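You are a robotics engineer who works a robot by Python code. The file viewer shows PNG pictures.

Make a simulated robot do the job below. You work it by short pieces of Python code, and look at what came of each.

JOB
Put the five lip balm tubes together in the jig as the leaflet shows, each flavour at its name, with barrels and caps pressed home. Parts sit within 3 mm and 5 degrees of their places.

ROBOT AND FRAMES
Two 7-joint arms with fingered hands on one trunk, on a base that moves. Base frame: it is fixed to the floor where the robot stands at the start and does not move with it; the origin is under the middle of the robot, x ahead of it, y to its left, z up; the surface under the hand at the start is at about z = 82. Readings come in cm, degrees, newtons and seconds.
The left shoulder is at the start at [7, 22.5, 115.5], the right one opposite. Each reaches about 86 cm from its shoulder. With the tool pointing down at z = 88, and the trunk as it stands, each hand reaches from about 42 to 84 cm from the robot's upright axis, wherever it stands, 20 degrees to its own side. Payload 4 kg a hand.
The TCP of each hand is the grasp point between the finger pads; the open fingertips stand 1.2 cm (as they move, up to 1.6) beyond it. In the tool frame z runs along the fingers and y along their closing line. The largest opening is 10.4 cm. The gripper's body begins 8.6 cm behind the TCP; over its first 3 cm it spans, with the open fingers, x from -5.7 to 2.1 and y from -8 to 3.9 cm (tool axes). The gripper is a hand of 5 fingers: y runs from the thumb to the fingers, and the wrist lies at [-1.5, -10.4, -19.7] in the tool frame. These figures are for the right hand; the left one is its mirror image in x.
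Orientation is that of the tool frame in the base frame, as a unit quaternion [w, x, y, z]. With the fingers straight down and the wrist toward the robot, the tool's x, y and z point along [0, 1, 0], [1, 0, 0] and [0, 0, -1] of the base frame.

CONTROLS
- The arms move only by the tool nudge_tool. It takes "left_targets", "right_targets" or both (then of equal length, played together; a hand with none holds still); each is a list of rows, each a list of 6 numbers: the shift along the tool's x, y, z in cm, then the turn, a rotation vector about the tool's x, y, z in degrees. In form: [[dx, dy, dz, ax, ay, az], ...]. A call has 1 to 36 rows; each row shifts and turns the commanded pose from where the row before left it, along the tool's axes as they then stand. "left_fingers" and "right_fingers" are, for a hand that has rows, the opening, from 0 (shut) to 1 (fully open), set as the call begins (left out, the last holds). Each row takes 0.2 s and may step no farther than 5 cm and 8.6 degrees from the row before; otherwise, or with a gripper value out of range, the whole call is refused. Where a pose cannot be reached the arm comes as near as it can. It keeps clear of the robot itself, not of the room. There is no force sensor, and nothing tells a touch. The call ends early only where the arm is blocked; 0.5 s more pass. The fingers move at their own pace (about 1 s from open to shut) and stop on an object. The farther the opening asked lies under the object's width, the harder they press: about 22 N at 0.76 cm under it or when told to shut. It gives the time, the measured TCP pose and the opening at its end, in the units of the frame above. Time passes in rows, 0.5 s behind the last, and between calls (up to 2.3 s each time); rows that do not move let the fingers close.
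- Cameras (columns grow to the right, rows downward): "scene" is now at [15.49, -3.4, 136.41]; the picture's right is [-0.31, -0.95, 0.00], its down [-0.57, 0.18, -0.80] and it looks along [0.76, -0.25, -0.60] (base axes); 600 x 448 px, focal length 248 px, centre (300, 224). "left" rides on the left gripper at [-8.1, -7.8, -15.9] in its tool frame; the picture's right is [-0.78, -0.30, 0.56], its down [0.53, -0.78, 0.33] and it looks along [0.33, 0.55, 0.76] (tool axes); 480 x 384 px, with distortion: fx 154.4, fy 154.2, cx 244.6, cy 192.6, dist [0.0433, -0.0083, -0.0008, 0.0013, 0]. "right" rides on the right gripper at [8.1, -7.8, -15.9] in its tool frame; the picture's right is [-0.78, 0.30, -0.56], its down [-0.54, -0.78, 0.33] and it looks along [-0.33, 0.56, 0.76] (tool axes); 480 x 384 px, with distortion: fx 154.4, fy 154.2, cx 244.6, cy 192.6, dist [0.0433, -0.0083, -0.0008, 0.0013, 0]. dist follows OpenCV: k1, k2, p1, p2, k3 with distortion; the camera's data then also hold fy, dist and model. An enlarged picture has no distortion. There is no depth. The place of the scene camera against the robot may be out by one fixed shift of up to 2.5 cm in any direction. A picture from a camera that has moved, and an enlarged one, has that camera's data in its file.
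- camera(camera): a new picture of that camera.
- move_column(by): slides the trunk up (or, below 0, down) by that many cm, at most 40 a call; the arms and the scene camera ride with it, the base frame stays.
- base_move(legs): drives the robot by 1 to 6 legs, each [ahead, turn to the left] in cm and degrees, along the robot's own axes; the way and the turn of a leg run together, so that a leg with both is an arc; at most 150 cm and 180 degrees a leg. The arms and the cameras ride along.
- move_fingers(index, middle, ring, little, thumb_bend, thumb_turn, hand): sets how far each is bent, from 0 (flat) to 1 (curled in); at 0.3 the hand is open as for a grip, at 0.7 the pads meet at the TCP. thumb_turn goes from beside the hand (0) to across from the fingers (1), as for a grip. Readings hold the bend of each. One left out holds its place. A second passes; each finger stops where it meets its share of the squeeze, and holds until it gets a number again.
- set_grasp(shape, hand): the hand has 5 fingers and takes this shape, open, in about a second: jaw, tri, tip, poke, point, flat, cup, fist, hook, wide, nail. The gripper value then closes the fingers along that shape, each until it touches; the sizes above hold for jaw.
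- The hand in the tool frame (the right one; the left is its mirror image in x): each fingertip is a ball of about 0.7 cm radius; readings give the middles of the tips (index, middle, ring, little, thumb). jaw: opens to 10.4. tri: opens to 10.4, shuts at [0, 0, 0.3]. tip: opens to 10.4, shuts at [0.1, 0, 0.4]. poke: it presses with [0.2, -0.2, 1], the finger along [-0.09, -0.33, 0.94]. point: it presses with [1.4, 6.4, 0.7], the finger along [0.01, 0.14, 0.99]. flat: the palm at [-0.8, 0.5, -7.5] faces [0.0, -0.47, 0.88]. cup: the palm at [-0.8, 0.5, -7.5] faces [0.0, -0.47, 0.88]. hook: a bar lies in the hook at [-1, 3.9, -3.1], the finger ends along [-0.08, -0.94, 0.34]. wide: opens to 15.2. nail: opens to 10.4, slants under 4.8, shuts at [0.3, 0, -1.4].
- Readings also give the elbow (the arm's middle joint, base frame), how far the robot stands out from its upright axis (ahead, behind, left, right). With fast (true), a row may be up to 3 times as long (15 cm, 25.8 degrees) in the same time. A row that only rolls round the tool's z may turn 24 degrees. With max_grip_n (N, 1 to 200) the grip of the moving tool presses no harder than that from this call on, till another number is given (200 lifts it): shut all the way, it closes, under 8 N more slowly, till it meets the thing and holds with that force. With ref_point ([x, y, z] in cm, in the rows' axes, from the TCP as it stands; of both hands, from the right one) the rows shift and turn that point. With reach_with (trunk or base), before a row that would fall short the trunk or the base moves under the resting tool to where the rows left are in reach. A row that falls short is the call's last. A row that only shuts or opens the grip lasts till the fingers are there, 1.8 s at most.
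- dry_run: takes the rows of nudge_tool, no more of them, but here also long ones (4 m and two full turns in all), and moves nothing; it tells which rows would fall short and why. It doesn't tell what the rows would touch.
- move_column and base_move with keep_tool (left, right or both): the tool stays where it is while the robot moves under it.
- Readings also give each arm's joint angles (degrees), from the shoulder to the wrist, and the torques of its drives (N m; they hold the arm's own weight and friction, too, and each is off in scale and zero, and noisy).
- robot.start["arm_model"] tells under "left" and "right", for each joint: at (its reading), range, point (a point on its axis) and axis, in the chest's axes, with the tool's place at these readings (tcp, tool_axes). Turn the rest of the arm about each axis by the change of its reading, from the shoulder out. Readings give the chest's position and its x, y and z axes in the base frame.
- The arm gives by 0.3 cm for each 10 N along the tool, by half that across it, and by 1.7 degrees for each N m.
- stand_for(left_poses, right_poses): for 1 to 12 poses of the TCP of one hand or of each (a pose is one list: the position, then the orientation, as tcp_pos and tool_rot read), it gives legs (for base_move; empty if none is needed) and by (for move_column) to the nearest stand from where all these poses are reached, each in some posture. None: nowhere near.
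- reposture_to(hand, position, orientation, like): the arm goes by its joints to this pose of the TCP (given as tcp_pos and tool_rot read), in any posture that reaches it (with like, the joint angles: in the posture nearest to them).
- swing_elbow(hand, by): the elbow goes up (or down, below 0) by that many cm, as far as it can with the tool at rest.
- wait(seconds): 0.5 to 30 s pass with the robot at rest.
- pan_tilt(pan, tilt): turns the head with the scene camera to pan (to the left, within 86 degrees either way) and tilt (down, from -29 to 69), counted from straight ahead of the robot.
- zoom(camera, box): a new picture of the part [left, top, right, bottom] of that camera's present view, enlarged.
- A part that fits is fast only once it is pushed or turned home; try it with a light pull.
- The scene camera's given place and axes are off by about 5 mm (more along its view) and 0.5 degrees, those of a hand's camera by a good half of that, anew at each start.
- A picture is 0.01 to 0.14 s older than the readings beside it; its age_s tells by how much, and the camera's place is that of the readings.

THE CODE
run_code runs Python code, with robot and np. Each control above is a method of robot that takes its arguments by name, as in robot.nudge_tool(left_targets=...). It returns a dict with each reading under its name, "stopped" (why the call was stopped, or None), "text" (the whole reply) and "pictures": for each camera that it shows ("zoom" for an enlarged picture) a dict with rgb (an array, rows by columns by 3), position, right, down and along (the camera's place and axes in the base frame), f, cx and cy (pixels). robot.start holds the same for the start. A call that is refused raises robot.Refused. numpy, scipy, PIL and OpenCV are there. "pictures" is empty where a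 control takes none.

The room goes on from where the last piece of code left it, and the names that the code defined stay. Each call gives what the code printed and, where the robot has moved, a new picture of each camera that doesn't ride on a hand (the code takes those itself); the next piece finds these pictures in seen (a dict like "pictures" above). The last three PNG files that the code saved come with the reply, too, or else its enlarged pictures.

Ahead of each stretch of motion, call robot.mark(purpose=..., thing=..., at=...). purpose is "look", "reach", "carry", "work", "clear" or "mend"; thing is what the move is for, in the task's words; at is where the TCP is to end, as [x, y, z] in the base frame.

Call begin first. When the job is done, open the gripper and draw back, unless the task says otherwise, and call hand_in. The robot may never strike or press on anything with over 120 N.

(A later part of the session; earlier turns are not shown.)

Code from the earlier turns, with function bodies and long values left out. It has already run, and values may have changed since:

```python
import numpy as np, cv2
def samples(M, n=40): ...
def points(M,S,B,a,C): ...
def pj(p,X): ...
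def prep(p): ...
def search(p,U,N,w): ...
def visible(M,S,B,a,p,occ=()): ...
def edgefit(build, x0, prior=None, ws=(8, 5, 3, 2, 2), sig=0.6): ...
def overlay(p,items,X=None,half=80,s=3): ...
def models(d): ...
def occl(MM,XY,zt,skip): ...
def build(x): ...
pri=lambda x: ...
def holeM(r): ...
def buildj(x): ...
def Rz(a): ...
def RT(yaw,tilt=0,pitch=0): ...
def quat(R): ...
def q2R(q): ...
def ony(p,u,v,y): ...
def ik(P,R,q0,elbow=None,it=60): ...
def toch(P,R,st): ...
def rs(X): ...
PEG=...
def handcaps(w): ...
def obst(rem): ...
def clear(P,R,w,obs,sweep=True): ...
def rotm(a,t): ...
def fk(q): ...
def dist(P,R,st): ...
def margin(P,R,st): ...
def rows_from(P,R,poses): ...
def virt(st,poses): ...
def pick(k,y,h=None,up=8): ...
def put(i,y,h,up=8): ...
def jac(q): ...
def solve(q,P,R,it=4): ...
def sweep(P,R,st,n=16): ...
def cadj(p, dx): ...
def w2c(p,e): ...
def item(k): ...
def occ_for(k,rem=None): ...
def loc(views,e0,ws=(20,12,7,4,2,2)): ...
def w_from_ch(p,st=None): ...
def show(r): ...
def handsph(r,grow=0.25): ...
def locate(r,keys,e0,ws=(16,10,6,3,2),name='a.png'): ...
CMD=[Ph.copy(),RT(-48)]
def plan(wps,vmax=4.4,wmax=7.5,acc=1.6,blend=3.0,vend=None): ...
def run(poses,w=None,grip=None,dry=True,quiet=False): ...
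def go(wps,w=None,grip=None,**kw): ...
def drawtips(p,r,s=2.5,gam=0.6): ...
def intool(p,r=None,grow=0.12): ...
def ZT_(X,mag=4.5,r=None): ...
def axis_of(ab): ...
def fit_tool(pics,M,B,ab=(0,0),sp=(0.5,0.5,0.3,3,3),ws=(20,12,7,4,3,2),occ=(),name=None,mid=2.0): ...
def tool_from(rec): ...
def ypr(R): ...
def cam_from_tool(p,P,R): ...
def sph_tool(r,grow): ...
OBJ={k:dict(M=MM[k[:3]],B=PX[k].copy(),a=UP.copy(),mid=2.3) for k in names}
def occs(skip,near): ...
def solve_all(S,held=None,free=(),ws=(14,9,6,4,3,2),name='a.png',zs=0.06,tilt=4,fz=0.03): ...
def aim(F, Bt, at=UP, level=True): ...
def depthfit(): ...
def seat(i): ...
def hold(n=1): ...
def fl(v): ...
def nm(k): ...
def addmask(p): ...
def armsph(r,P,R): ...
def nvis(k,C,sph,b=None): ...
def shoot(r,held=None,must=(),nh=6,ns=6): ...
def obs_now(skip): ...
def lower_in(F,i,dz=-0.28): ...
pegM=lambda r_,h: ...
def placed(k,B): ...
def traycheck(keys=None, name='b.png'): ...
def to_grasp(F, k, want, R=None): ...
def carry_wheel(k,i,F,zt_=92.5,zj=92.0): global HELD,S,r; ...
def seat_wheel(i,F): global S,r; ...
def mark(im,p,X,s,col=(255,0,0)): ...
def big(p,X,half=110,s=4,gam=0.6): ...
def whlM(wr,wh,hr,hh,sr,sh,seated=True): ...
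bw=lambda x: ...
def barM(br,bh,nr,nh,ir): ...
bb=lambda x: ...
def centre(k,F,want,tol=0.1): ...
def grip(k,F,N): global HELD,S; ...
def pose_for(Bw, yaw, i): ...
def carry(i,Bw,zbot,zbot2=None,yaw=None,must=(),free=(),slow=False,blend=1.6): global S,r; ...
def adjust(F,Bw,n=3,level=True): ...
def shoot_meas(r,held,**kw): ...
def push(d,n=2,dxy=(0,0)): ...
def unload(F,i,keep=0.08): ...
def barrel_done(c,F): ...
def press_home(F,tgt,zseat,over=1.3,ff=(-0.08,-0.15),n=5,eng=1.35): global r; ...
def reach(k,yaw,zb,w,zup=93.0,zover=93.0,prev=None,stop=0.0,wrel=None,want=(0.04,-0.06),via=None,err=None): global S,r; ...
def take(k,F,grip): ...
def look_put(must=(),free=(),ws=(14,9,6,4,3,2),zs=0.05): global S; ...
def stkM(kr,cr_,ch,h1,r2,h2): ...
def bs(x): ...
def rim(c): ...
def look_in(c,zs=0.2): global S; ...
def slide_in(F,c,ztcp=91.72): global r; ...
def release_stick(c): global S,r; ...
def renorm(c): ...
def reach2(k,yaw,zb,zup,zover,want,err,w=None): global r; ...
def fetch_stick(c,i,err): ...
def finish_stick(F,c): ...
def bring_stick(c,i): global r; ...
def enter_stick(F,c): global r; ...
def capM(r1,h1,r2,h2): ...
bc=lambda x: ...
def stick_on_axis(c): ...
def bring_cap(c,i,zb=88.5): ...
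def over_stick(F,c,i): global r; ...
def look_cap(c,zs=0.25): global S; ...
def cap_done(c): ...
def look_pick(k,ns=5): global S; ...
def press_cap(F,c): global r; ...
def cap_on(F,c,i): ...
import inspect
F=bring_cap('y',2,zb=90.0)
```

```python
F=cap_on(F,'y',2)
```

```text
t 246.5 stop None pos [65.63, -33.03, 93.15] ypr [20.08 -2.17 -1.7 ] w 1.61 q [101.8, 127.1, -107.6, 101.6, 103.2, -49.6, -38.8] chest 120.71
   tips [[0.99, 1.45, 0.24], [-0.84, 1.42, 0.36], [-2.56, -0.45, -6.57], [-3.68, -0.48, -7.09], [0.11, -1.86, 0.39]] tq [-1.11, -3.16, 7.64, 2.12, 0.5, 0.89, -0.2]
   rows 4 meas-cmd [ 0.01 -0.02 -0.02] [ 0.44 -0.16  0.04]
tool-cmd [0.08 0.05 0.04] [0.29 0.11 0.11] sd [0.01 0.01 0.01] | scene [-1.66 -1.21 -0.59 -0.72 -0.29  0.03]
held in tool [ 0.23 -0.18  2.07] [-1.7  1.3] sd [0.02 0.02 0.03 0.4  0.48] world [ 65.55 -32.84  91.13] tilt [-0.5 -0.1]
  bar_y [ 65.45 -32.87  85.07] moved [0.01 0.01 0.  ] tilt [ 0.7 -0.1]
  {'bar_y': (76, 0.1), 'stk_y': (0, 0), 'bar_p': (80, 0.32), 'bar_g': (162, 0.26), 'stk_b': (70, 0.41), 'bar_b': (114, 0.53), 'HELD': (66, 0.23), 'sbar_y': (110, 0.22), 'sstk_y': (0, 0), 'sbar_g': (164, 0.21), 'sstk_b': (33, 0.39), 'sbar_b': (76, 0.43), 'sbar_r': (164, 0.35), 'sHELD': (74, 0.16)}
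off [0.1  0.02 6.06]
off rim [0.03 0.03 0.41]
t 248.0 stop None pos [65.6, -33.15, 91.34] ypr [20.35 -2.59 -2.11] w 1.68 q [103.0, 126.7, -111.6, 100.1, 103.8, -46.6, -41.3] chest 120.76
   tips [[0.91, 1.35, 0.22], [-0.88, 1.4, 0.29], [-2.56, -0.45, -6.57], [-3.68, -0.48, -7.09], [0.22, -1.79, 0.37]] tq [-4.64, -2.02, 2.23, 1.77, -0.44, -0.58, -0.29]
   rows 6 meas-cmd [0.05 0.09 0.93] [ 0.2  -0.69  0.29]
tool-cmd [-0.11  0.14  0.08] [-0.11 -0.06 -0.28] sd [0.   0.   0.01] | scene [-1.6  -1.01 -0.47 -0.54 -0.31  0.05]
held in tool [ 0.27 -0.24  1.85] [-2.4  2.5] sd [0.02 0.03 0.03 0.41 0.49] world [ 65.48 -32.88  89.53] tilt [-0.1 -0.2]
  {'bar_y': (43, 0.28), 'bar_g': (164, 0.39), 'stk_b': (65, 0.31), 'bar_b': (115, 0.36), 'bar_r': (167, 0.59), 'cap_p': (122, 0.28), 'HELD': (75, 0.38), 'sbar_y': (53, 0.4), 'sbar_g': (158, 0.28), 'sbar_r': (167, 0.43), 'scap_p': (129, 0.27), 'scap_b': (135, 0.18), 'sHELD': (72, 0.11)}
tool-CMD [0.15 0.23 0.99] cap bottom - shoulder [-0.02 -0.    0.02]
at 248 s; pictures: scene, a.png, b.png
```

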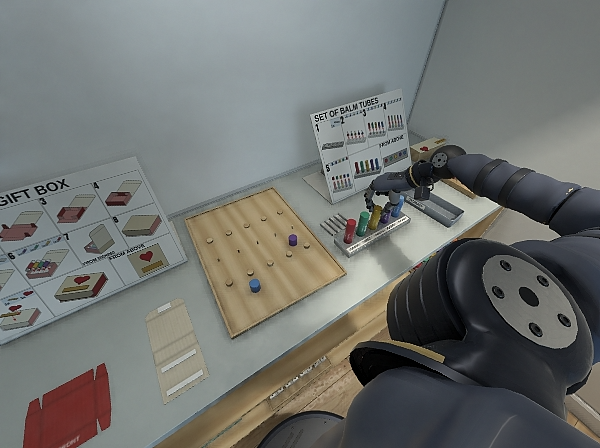

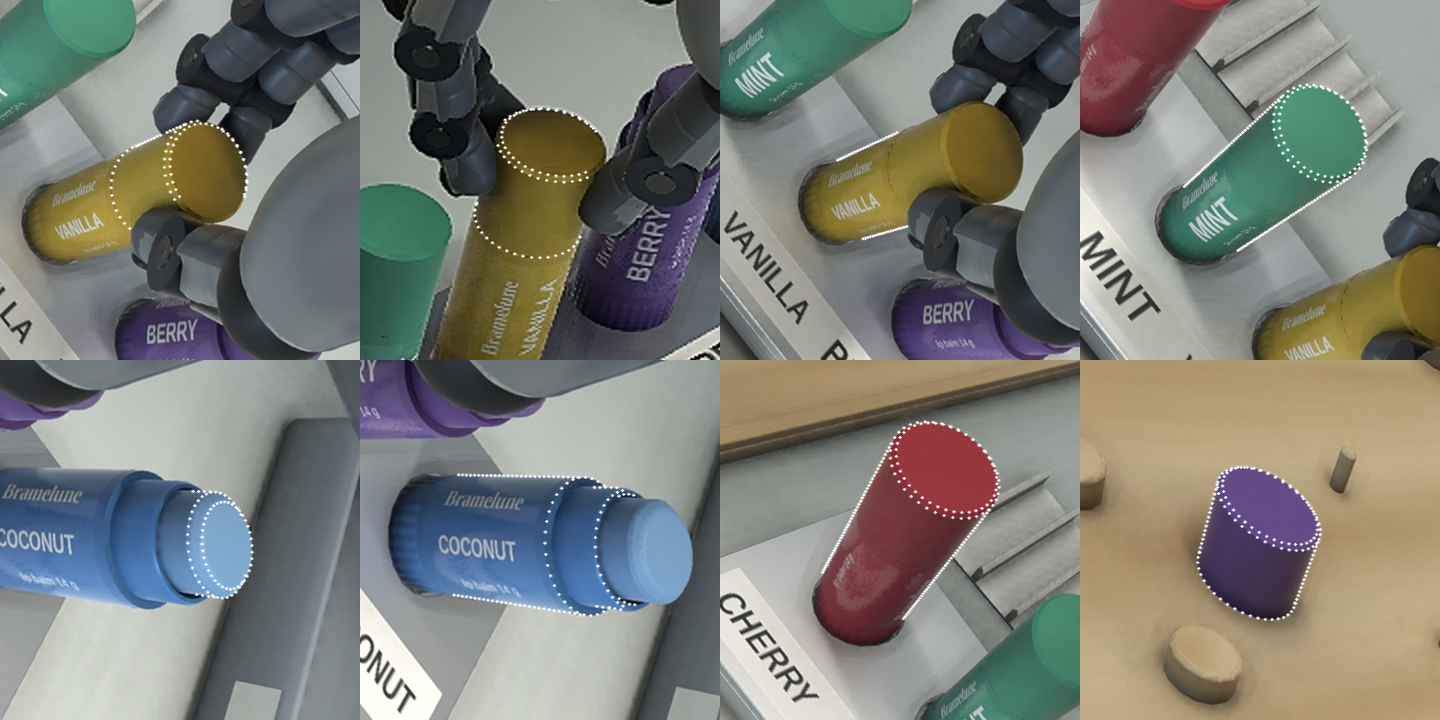

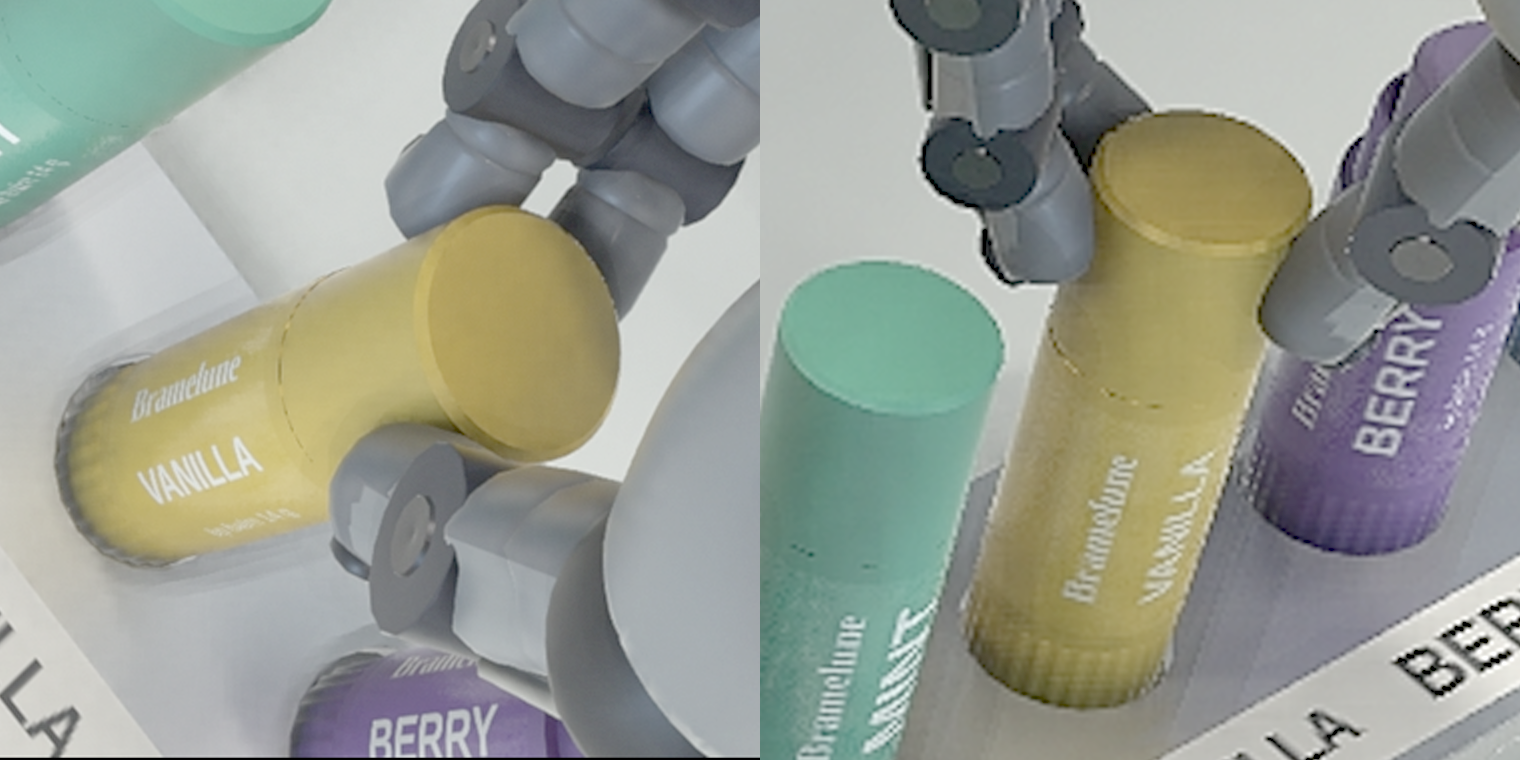

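```python
robot.mark(purpose='clear',thing=nm('cap_y'),at=fl(CMD[0]+[0,0,0.85]))
unload(F,2,keep=0.15); cap_done('y')
r=run(hold(1),w=3.9,dry=False,quiet=True)
traycheck()
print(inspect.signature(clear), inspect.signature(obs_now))
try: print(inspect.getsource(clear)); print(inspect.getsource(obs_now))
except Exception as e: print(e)
```

```text
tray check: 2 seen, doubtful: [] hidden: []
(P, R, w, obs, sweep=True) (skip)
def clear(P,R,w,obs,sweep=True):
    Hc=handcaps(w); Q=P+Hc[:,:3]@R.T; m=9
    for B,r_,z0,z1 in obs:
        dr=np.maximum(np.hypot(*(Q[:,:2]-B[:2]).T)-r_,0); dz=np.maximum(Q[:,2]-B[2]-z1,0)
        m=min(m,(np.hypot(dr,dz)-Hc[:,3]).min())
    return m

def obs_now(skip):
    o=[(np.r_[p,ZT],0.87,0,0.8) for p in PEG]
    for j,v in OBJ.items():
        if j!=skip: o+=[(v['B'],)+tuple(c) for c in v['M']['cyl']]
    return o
at 250 s; pictures: scene, 2092_zoom.png, 2093_zoom.png
```

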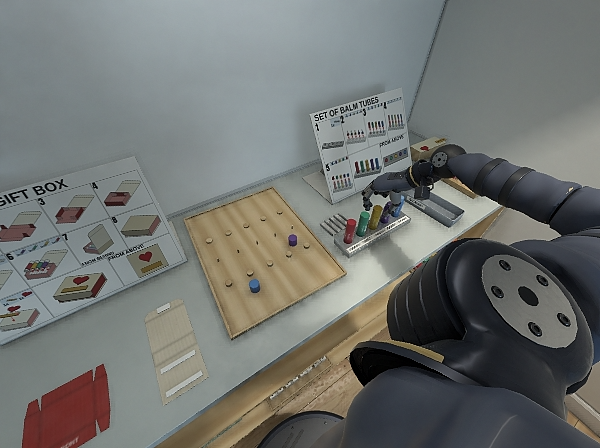

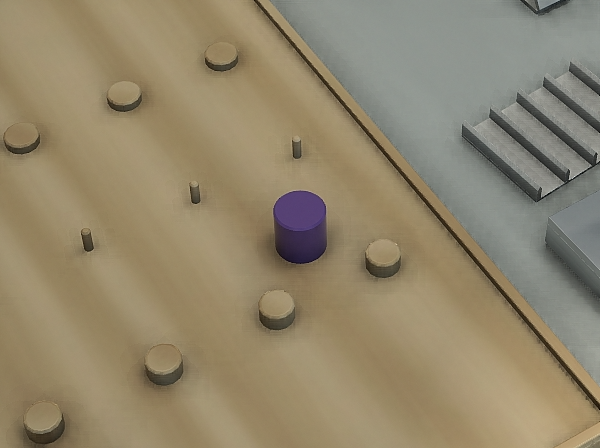

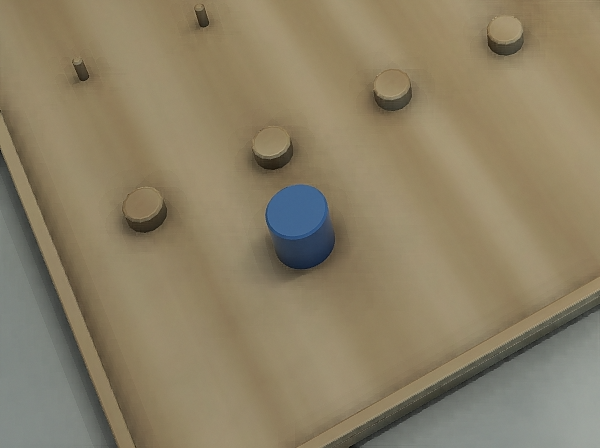

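```python
def pathclear(wps,w,skip,**kw):
    ps=plan(wps,**kw); ob=obs_now(skip); out=[]
    prev=(CMD[0],CMD[1])
    for P,R in ps:
        m=min(clear(prev[0]+(P-prev[0])*t,R,w,ob) for t in (0.25,0.5,0.75,1)); out.append(round(float(m),2)); prev=(P,R)
    return out,ps
B=OBJ['cap_p']['B']
for yaw in (0,10,20,30,45,60,75):
    Rg=RT(yaw); G=B-Rg@np.r_[0.05,-0.12,2.05]
    o,ps=pathclear([(np.r_[CMD[0][:2],95.2],CMD[1],1.2),(np.r_[G[:2],93.5],Rg,1.5),(G,Rg)],3.9,'cap_p',acc=1.2,vend=0.45)
    d=robot.dry_run(right_targets=rows_from(CMD[0],CMD[1],ps))
    print(yaw,o,d['text'][:80])
print(np.array(PEG).round(1))
```

```text
0 [0.53, 0.53, 0.85, 1.32, 1.2, 1.04, 2.35, 5.94, 8.21, 4.74, 2.4, 1.31, 1.11] every row is in reach
right fingertips at the last pose, as now bent (base frame
10 [0.53, 0.53, 0.85, 1.32, 1.2, 1.08, 2.22, 5.67, 8.16, 4.64, 2.21, 1.0, 0.76] every row is in reach
right fingertips at the last pose, as now bent (base frame
20 [0.53, 0.53, 0.85, 1.32, 1.2, 1.14, 2.15, 5.47, 8.13, 4.58, 2.09, 0.78, 0.51] every row is in reach
right fingertips at the last pose, as now bent (base frame
30 [0.53, 0.53, 0.85, 1.32, 1.21, 1.22, 2.12, 5.32, 8.12, 4.55, 2.03, 0.68, 0.37] every row is in reach
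right fingertips at the last pose, as now bent (base frame
45 [0.53, 0.53, 0.85, 1.33, 1.2, 1.39, 2.17, 5.23, 8.14, 4.57, 2.06, 0.73, 0.44] every row is in reach
right fingertips at the last pose, as now bent (base frame
60 [0.53, 0.53, 0.86, 1.34, 1.19, 1.58, 2.34, 5.3, 8.19, 4.66, 2.23, 1.03, 0.79] every row is in reach
right fingertips at the last pose, as now bent (base frame
75 [0.53, 0.53, 0.94, 1.51, 1.17, 1.33, 1.89, 3.33, 6.04, 8.6, 5.08, 2.63, 1.53, 1.34] every row is in reach
right fingertips at the last pose, as now bent (base frame
[[ 91.5   9.8]
 [ 90.9   3.8]
 [ 90.2  -2.1]
 [ 89.6  -7.9]
 [ 75.   11.6]
 [ 74.4   5.5]
 [ 73.7  -0.4]
 [ 73.1  -6.3]
 [ 72.6 -12.3]]
at 250 s; pictures: scene
```

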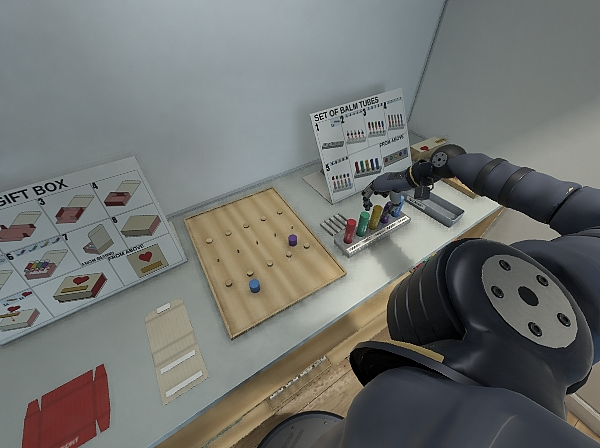

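```python
F=reach2('cap_p',12,2.05,95.6,93.5,(0.05,-0.12),(0.17,0.2,0.05))
```

```text
t 253.3 stop None pos [75.91, -10.09, 84.89] ypr [12.34 -0.52  0.27] w 4.0 q [83.1, 91.3, -113.7, 116.8, 41.4, -34.6, 55.2] chest 120.1
   tips [[0.86, 2.61, 0.38], [-0.83, 2.61, 0.29], [-2.54, -0.71, -5.52], [-3.59, -0.82, -6.25], [0.02, -2.78, 0.31]] tq [5.45, 1.34, 6.55, 2.81, -0.2, 0.61, -0.1]
   rows 13 meas-cmd [-0.04 -0.    0.06] [ 0.37 -0.45  0.34]
tool-cmd [0.1  0.04 0.07] [ 0.06 -0.06 -0.  ] sd [0.14 0.14 0.06] | scene [-1.71 -1.13 -0.44 -0.65 -0.22  0.01]
  cap_p [75.89 -9.9  82.83] moved [-0.1  -0.04 -0.  ] tilt [0.4 0.5]
  {'cap_p': (125, 0.26), 'sbar_r': (166, 0.38), 'scap_b': (134, 0.2), 'sbar_g': (117, 0.26)}
part in tool [ 0.18 -0.12  2.07]
at 253 s; pictures: scene, a.png
```

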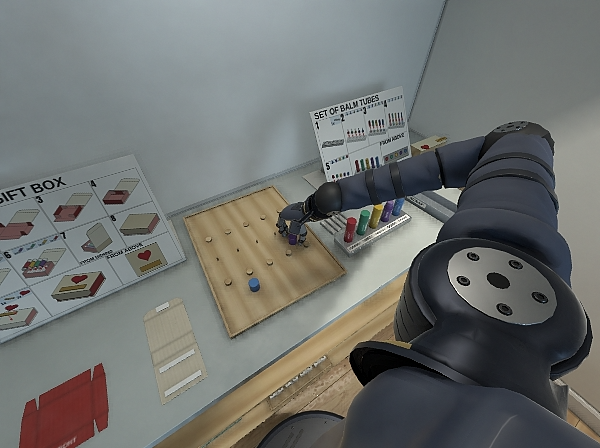

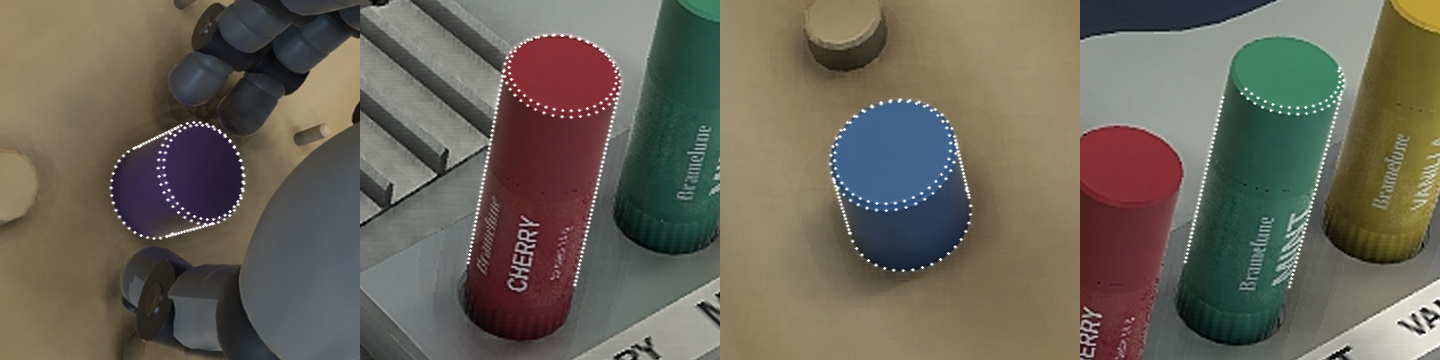

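```python
F=centre('cap_p',F,[0.05,-0.1,2.1],tol=0.16); F=grip('cap_p',F,22)
```

```text
t 254.8 stop None pos [75.91, -10.09, 84.91] ypr [12.34 -0.52  0.27] w 1.97 q [83.2, 91.4, -113.7, 116.8, 41.5, -34.7, 55.2] chest 120.1
   tips [[0.88, 1.72, 0.42], [-0.87, 1.58, 0.25], [-2.59, -0.7, -5.89], [-3.6, -0.8, -6.43], [0.11, -1.46, 0.12]] tq [5.74, 1.32, 6.68, 3.1, -0.16, 0.55, -0.19]
   rows 2 meas-cmd [-0.04 -0.    0.08] [ 0.37 -0.45  0.34]
tool-cmd [0.15 0.03 0.05] [ 0. -0. -0.] sd [0.09 0.07 0.13] | scene [-1.69 -1.14 -0.44 -0.66 -0.23  0.02]
held in tool [0.18 0.05 2.08] [0.8 2.6] sd [0.02 0.03 0.04 0.55 0.6 ] world [76.11 -9.87 82.8 ] tilt [2.4 1.4]
  {'HELD': (52, 0.16), 'sbar_r': (168, 0.4), 'scap_b': (134, 0.19), 'sbar_g': (116, 0.24), 'sHELD': (15, 0.08)}
at 255 s; pictures: scene, a.png
```

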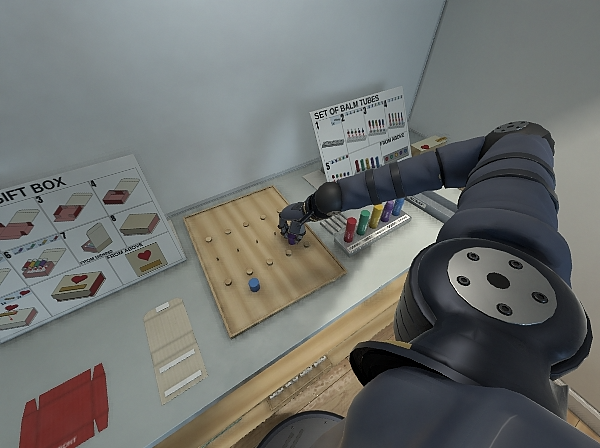

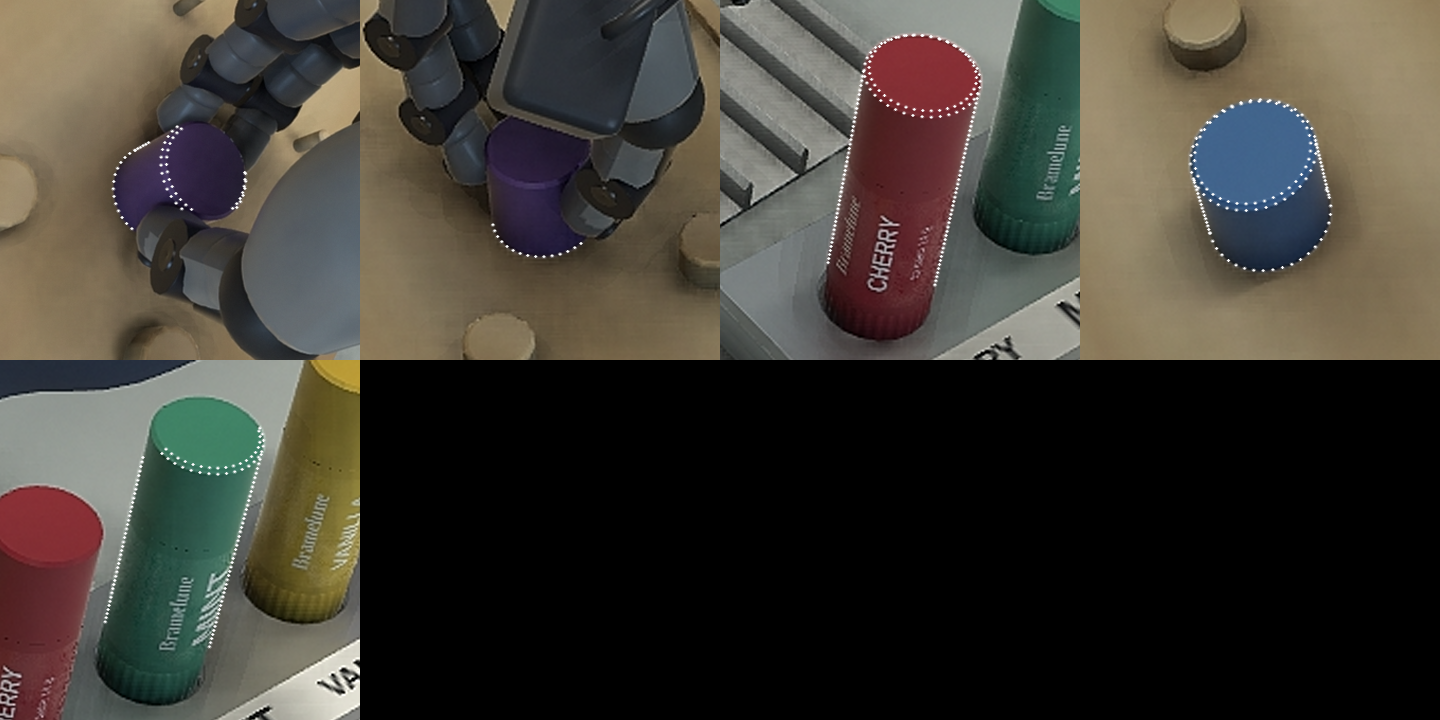

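```python
F=bring_cap('p',3,zb=92.5)
```

```text
t 258.1 stop None pos [64.81, -37.98, 94.25] ypr [20.04 -2.35  0.24] w 1.73 q [98.3, 124.8, -102.3, 90.0, 114.4, -55.8, -49.3] chest 119.7
   tips [[0.9, 1.56, 0.39], [-0.87, 1.63, 0.29], [-2.52, -0.46, -6.54], [-3.72, -0.6, -7.06], [0.07, -1.51, 0.29]] tq [-1.61, -1.76, 8.55, 2.64, 0.51, 0.73, -0.12]
   rows 14 meas-cmd [-0.11  0.16 -0.12] [ 0.03 -0.31  0.04]
tool-cmd [0.09 0.11 0.08] [ 0.23 -0.14 -0.07] sd [0.01 0.01 0.01] | scene [-1.69 -1.24 -0.59 -0.75 -0.27  0.04]
held in tool [ 0.23 -0.02  2.07] [0.1 1.8] sd [0.02 0.02 0.03 0.44 0.48] world [ 64.99 -37.77  92.38] tilt [-0.3 -0.5]
  bar_p [ 65.   -37.8   85.07] moved [0.01 0.01 0.  ] tilt [ 0.9 -0.2]
  bar_y [ 65.44 -32.88  85.07] moved [-0.01 -0.01  0.  ] tilt [ 0.5 -0.1]
  {'bar_p': (111, 0.16), 'bar_y': (165, 0.21), 'stk_p': (0, 0), 'bar_b': (89, 0.23), 'bar_g': (166, 0.31), 'bar_r': (168, 0.38), 'HELD': (56, 0.13), 'sbar_p': (124, 0.28), 'sbar_y': (163, 0.2), 'sstk_p': (36, 0.16), 'sbar_b': (67, 0.45), 'sbar_g': (162, 0.24), 'sbar_r': (170, 0.28), 'sHELD': (68, 0.1)}
off [-0.01  0.03  7.31]
off rim [-0.1   0.06  1.65]
at 258 s; pictures: scene, a.png
```

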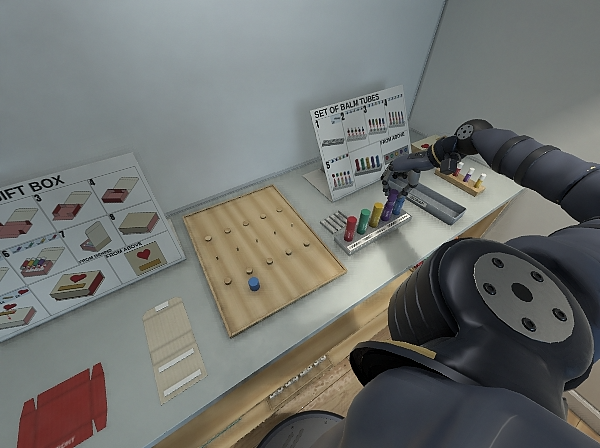

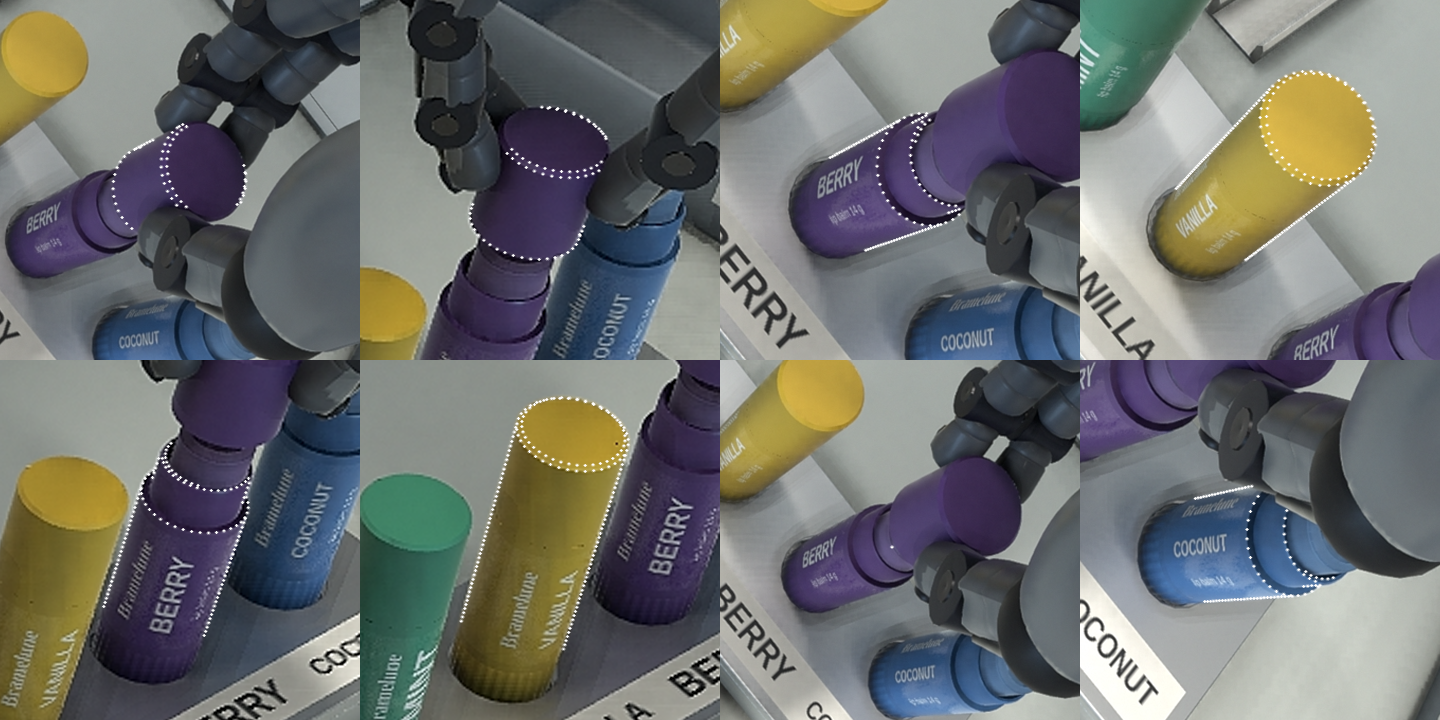

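```python
F=cap_on(F,'p',3)
```

```text
t 259.3 stop None pos [64.89, -38.15, 93.15] ypr [19.95 -2.    0.14] w 1.73 q [98.9, 124.4, -104.7, 89.4, 114.3, -54.2, -50.2] chest 119.7
   tips [[0.9, 1.56, 0.39], [-0.87, 1.63, 0.29], [-2.52, -0.46, -6.54], [-3.72, -0.6, -7.06], [0.07, -1.51, 0.29]] tq [-1.7, -2.47, 7.82, 1.92, 0.57, 0.72, -0.16]
   rows 4 meas-cmd [-0.14  0.03  0.05] [ 0.34 -0.31 -0.05]
tool-cmd [ 0.07  0.04 -0.01] [ 0.39 -0.23 -0.08] sd [0.01 0.01 0.01] | scene [-1.7  -1.15 -0.42 -0.67 -0.23  0.02]
held in tool [ 0.23 -0.01  2.09] [0.  1.9] sd [0.02 0.02 0.03 0.46 0.51] world [ 65.08 -37.9   91.  ] tilt [ 0.  -0.2]
  bar_p [ 65.02 -37.81  85.07] moved [ 0.02 -0.01  0.  ] tilt [ 0.7 -0.3]
  {'bar_p': (76, 0.24), 'stk_p': (0, 0), 'bar_b': (78, 0.29), 'bar_y': (162, 0.2), 'bar_g': (167, 0.26), 'bar_r': (167, 0.33), 'HELD': (52, 0.16), 'sbar_p': (101, 0.2), 'sstk_p': (0, 0), 'sbar_y': (163, 0.23), 'sbar_g': (161, 0.27), 'sbar_r': (170, 0.35), 'scap_b': (134, 0.19), 'sHELD': (66, 0.11)}
off [ 0.06 -0.09  5.93]
off rim [-0.01 -0.06  0.27]
t 260.8 stop None pos [65.03, -38.07, 91.34] ypr [19.96 -2.49 -0.36] w 1.75 q [100.4, 124.0, -108.5, 88.3, 115.0, -51.6, -52.3] chest 119.74
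   tips [[0.9, 1.56, 0.39], [-0.87, 1.49, 0.28], [-2.52, -0.46, -6.54], [-3.72, -0.6, -7.06], [0.07, -1.51, 0.29]] tq [-3.93, -1.96, 2.67, 1.73, -0.45, -0.16, -0.31]
   rows 6 meas-cmd [0.04 0.25 0.86] [ 0.04 -0.94 -0.06]
tool-cmd [-0.09  0.01  0.12] [ 0.17  0.14 -0.09] sd [0.01 0.   0.01] | scene [-1.72 -1.12 -0.42 -0.64 -0.21  0.01]
held in tool [ 0.25 -0.05  1.93] [-0.7  2.9] sd [0.02 0.02 0.03 0.46 0.55] world [ 65.08 -37.83  89.51] tilt [ 0.6 -0.3]
  {'bar_p': (42, 0.39), 'bar_y': (168, 0.22), 'bar_g': (167, 0.3), 'bar_r': (166, 0.31), 'HELD': (63, 0.35), 'sbar_p': (53, 0.22), 'sbar_y': (163, 0.23), 'sbar_g': (162, 0.24), 'sbar_r': (169, 0.35), 'scap_b': (135, 0.18), 'sHELD': (57, 0.15)}
tool-CMD [0.15 0.25 0.96] cap bottom - shoulder [ 0.01  0.01 -0.  ]
at 261 s; pictures: scene, a.png, b.png
```

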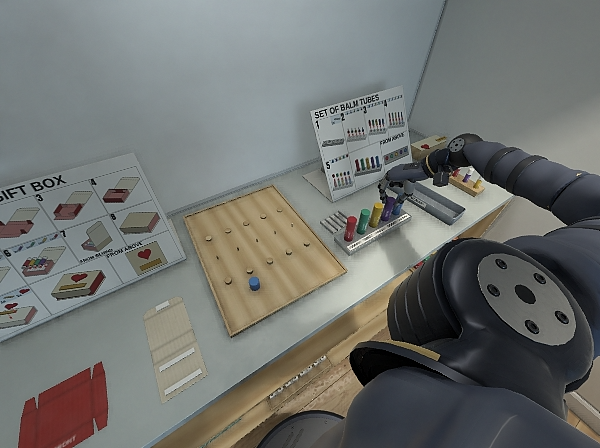

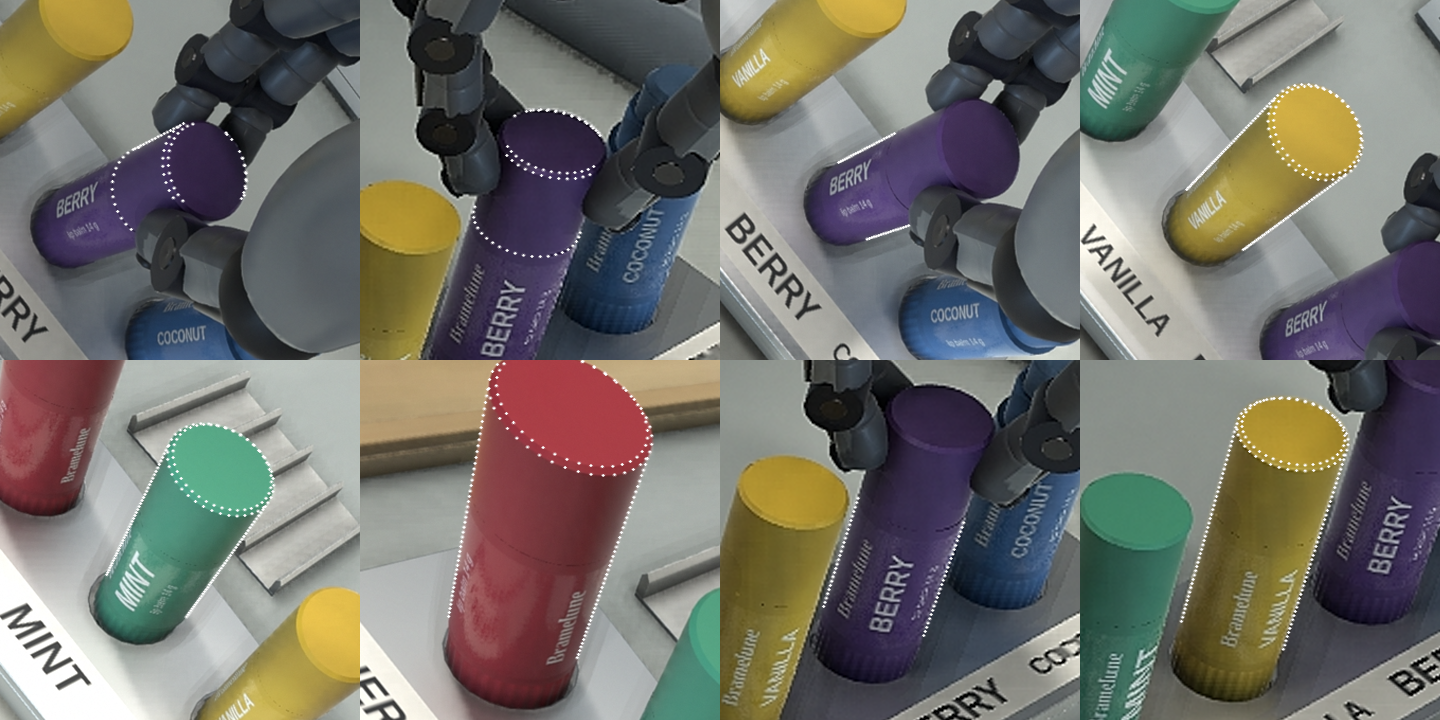

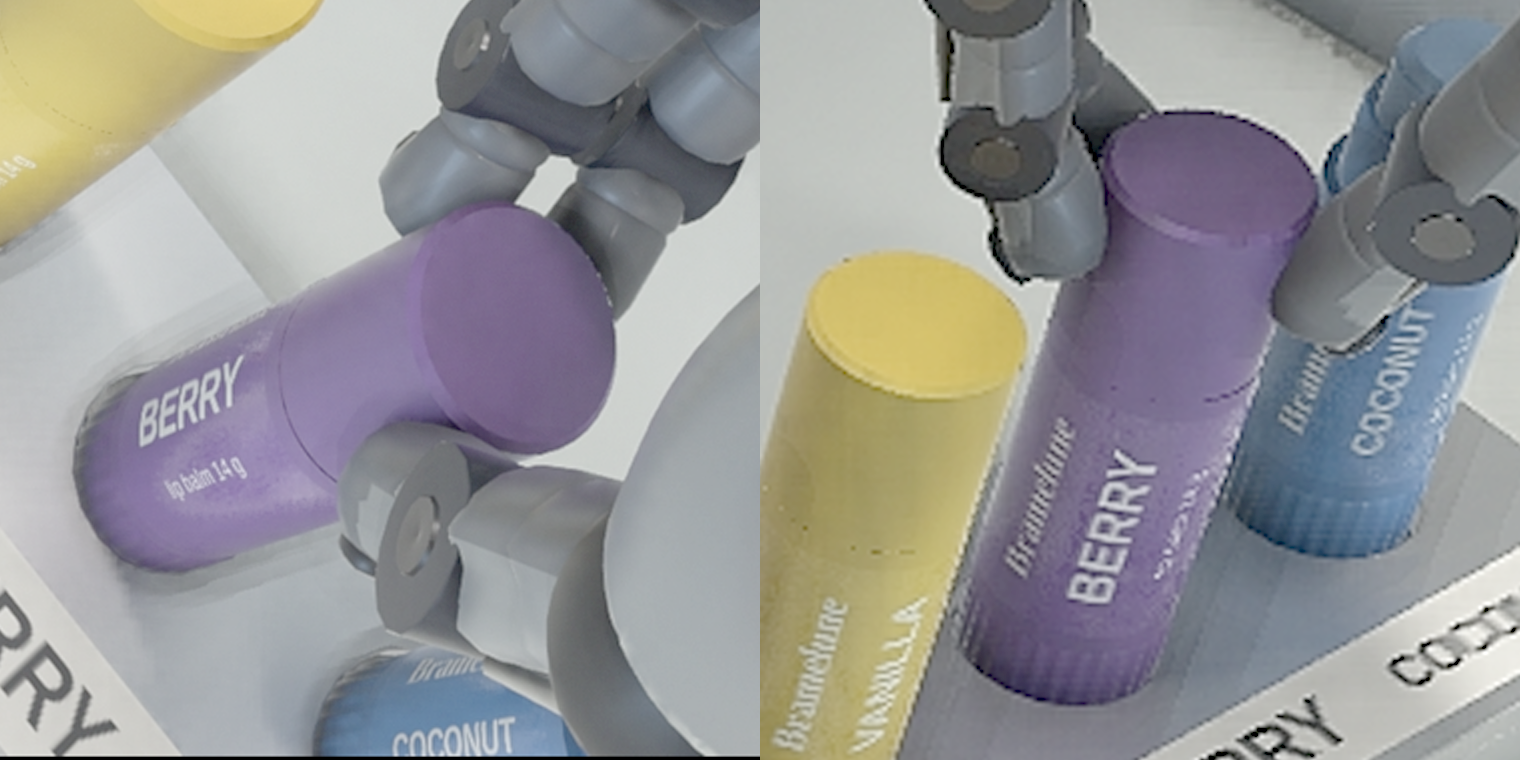

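```python
robot.mark(purpose='clear',thing=nm('cap_p'),at=fl(CMD[0]+[0,0,0.85]))
unload(F,3,keep=0.15); cap_done('p')
r=run(hold(1),w=3.9,dry=False,quiet=True)
traycheck()
B=OBJ['cap_b']['B']
for yaw in (20,30,45,60):
  for zo in (93.5,94.5):
    Rg=RT(yaw); G=B-Rg@np.r_[0.05,-0.12,2.05]
    o,ps=pathclear([(np.r_[CMD[0][:2],95.8],CMD[1],1.2),(np.r_[G[:2],zo],Rg,1.5),(G,Rg)],3.9,'cap_b',acc=1.2,vend=0.45)
    d=robot.dry_run(right_targets=rows_from(CMD[0],CMD[1],ps))
    print(yaw,zo,o,d['text'][:60].split('\n')[0])
```

```text
tray check: 1 seen, doubtful: [] hidden: []
20 93.5 [0.57, 0.57, 1.32, 2.24, 2.12, 1.91, 1.56, 2.43, 5.91, 9.0, 9.0, 9.0, 8.62, 5.05, 2.43, 1.14, 0.89] every row is in reach
20 94.5 [0.57, 0.57, 1.35, 2.34, 2.27, 2.14, 1.91, 2.99, 6.52, 9.0, 9.0, 9.0, 9.0, 5.13, 2.46, 1.14, 0.89] every row is in reach
30 93.5 [0.57, 0.57, 1.33, 2.23, 2.13, 1.88, 1.53, 2.27, 5.66, 9.0, 9.0, 9.0, 8.66, 5.15, 2.6, 1.43, 1.22] every row is in reach
30 94.5 [0.57, 0.57, 1.35, 2.33, 2.27, 2.12, 1.88, 2.82, 6.27, 9.0, 9.0, 9.0, 9.0, 5.22, 2.63, 1.43, 1.22] every row is in reach
45 93.5 [0.57, 0.57, 1.33, 2.23, 2.11, 1.82, 1.47, 2.04, 5.32, 9.0, 9.0, 9.0, 8.76, 5.39, 3.02, 2.02, 1.86] every row is in reach
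45 94.5 [0.57, 0.57, 1.35, 2.32, 2.26, 2.1, 1.86, 2.59, 5.93, 9.0, 9.0, 9.0, 9.0, 5.47, 3.04, 2.03, 1.86] every row is in reach
60 93.5 [0.57, 0.57, 1.33, 2.22, 2.08, 1.78, 1.44, 1.83, 5.01, 8.97, 9.0, 9.0, 8.9, 5.74, 3.55, 2.72, 2.59] every row is in reach
60 94.5 [0.57, 0.57, 1.35, 2.32, 2.23, 2.05, 1.83, 2.38, 5.62, 9.0, 9.0, 9.0, 9.0, 5.81, 3.58, 2.72, 2.59] every row is in reach
at 263 s; pictures: scene, 2179_zoom.png
```

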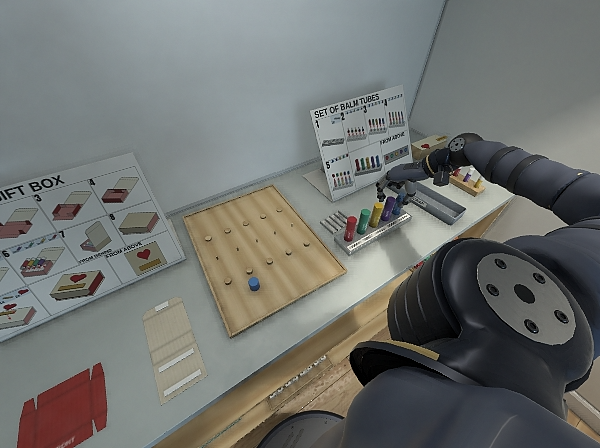

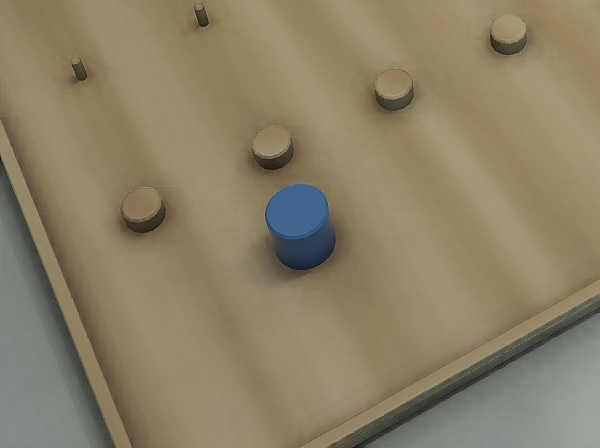

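```python
F=reach2('cap_b',50,2.05,95.8,94.0,(0.05,-0.12),(0.1,0.15,0.05))
```

```text
t 266.8 stop None pos [69.4, 6.71, 84.86] ypr [50.12 -0.25 -0.03] w 3.99 q [72.9, 76.5, -105.7, 125.6, 44.6, -33.1, 34.3] chest 120.98
   tips [[0.94, 2.7, 0.43], [-0.77, 2.73, 0.34], [-2.55, -0.62, -5.46], [-3.64, -0.97, -6.18], [0.05, -2.73, 0.33]] tq [7.58, 2.59, 6.22, 3.36, -0.18, 0.83, -0.1]
   rows 17 meas-cmd [-0.14  0.1   0.03] [ 0.18 -0.19  0.12]
tool-cmd [0.03 0.12 0.09] [ 0.04 -0.05 -0.  ] sd [0.13 0.13 0.06] | scene [-1.58 -1.11 -0.43 -0.59 -0.26 -0.02]
  cap_b [69.5   6.62 82.83] moved [-0.03 -0.08 -0.  ] tilt [0.4 0.2]
  {'cap_b': (123, 0.31), 'scap_b': (129, 0.23)}
part in tool [-0.02 -0.14  2.09]
at 267 s; pictures: scene, a.png
```

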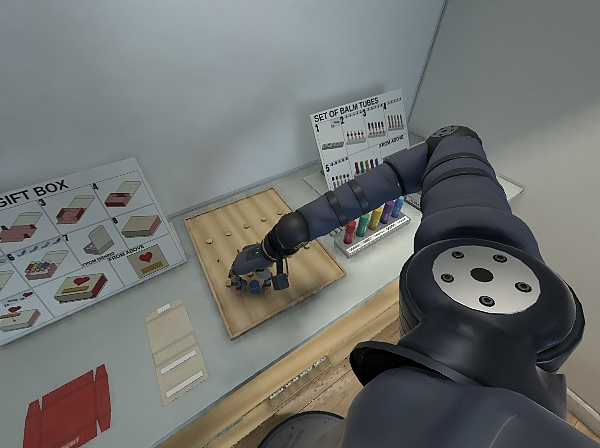

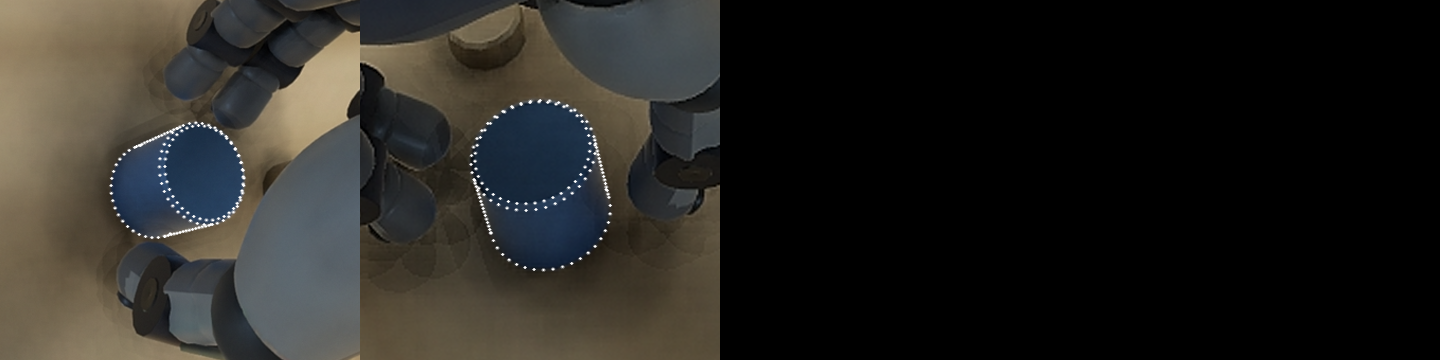

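```python
F=centre('cap_b',F,[0.05,-0.1,2.1],tol=0.16); F=grip('cap_b',F,22)
```

```text
t 268.3 stop None pos [69.43, 6.7, 84.88] ypr [50.12 -0.25 -0.03] w 2.01 q [72.9, 76.6, -105.7, 125.6, 44.6, -33.1, 34.3] chest 120.98
   tips [[0.79, 1.56, 0.39], [-0.92, 1.73, 0.41], [-2.45, -0.65, -5.92], [-3.6, -0.81, -6.46], [-0.04, -1.61, 0.15]] tq [7.31, 2.66, 6.37, 3.64, -0.1, 0.75, -0.18]
   rows 2 meas-cmd [-0.11  0.09  0.05] [ 0.18 -0.19  0.12]
tool-cmd [0. 0. 0.] [-0. -0.  0.] sd [0.2  0.2  0.15] | scene [-1.61 -1.11 -0.49 -0.61 -0.31 -0.  ]
held in tool [-0.03  0.05  2.09] [0.2 2.6] sd [0.03 0.03 0.04 0.5  0.74] world [69.6   6.63 82.74] tilt [1.5 2.1]
  {'HELD': (50, 0.14)}
at 268 s; pictures: scene, a.png
```

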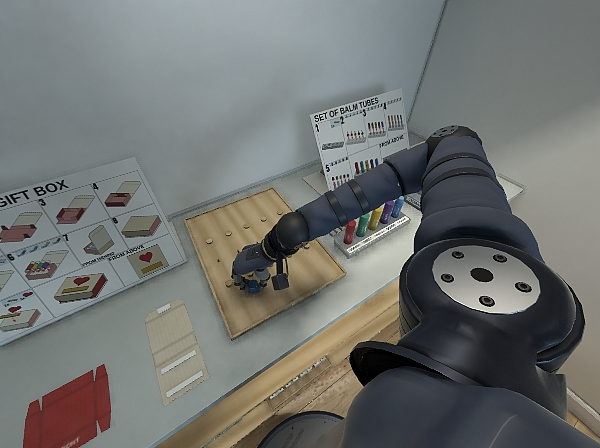

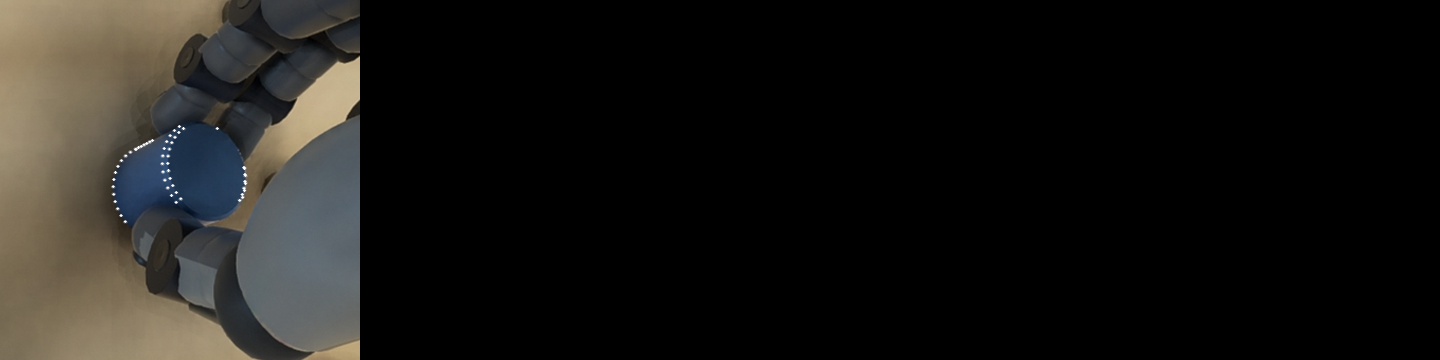

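```python
F=bring_cap('b',4,zb=94.0)
```

```text
t 272.4 stop None pos [64.58, -42.9, 94.42] ypr [20.2  -2.48  0.05] w 1.8 q [95.8, 121.1, -102.7, 77.6, 122.8, -58.0, -60.3] chest 120.11
   tips [[0.82, 1.54, 0.35], [-0.99, 1.63, 0.31], [-2.47, -0.42, -6.58], [-3.73, -0.63, -7.13], [-0.04, -1.52, 0.22]] tq [-1.75, -1.71, 7.8, 1.98, 0.62, 0.62, -0.11]
   rows 19 meas-cmd [-0.11  0.02 -0.01] [ 0.22 -0.39  0.21]
tool-cmd [0.03 0.1  0.09] [ 0.38 -0.14  0.06] sd [0.01 0.01 0.02] | scene [-1.7  -1.26 -0.58 -0.76 -0.26  0.06]
held in tool [-0.16  0.04  2.03] [0.5 2.1] sd [0.02 0.02 0.03 0.44 0.6 ] world [ 64.88 -42.92  92.49] tilt [-0.3  0.1]
  bar_b [ 64.79 -42.81  85.06] moved [-0.   -0.01 -0.  ] tilt [ 0.4 -0.1]
  bar_p [ 65.01 -37.81  85.08] moved [-0.01 -0.    0.01] tilt [ 0.7 -0.1]
  {'bar_b': (108, 0.36), 'bar_p': (161, 0.2), 'stk_b': (17, 0.21), 'bar_y': (168, 0.29), 'bar_g': (164, 0.41), 'bar_r': (163, 0.32), 'HELD': (43, 0.21), 'sbar_b': (92, 0.29), 'sbar_p': (158, 0.18), 'sstk_b': (53, 0.2), 'sbar_y': (162, 0.18), 'sbar_g': (164, 0.2), 'sbar_r': (170, 0.22), 'sHELD': (66, 0.18)}
off [ 0.09 -0.11  7.42]
off rim [ 0.04 -0.1   1.76]
at 272 s; pictures: scene, a.png
```

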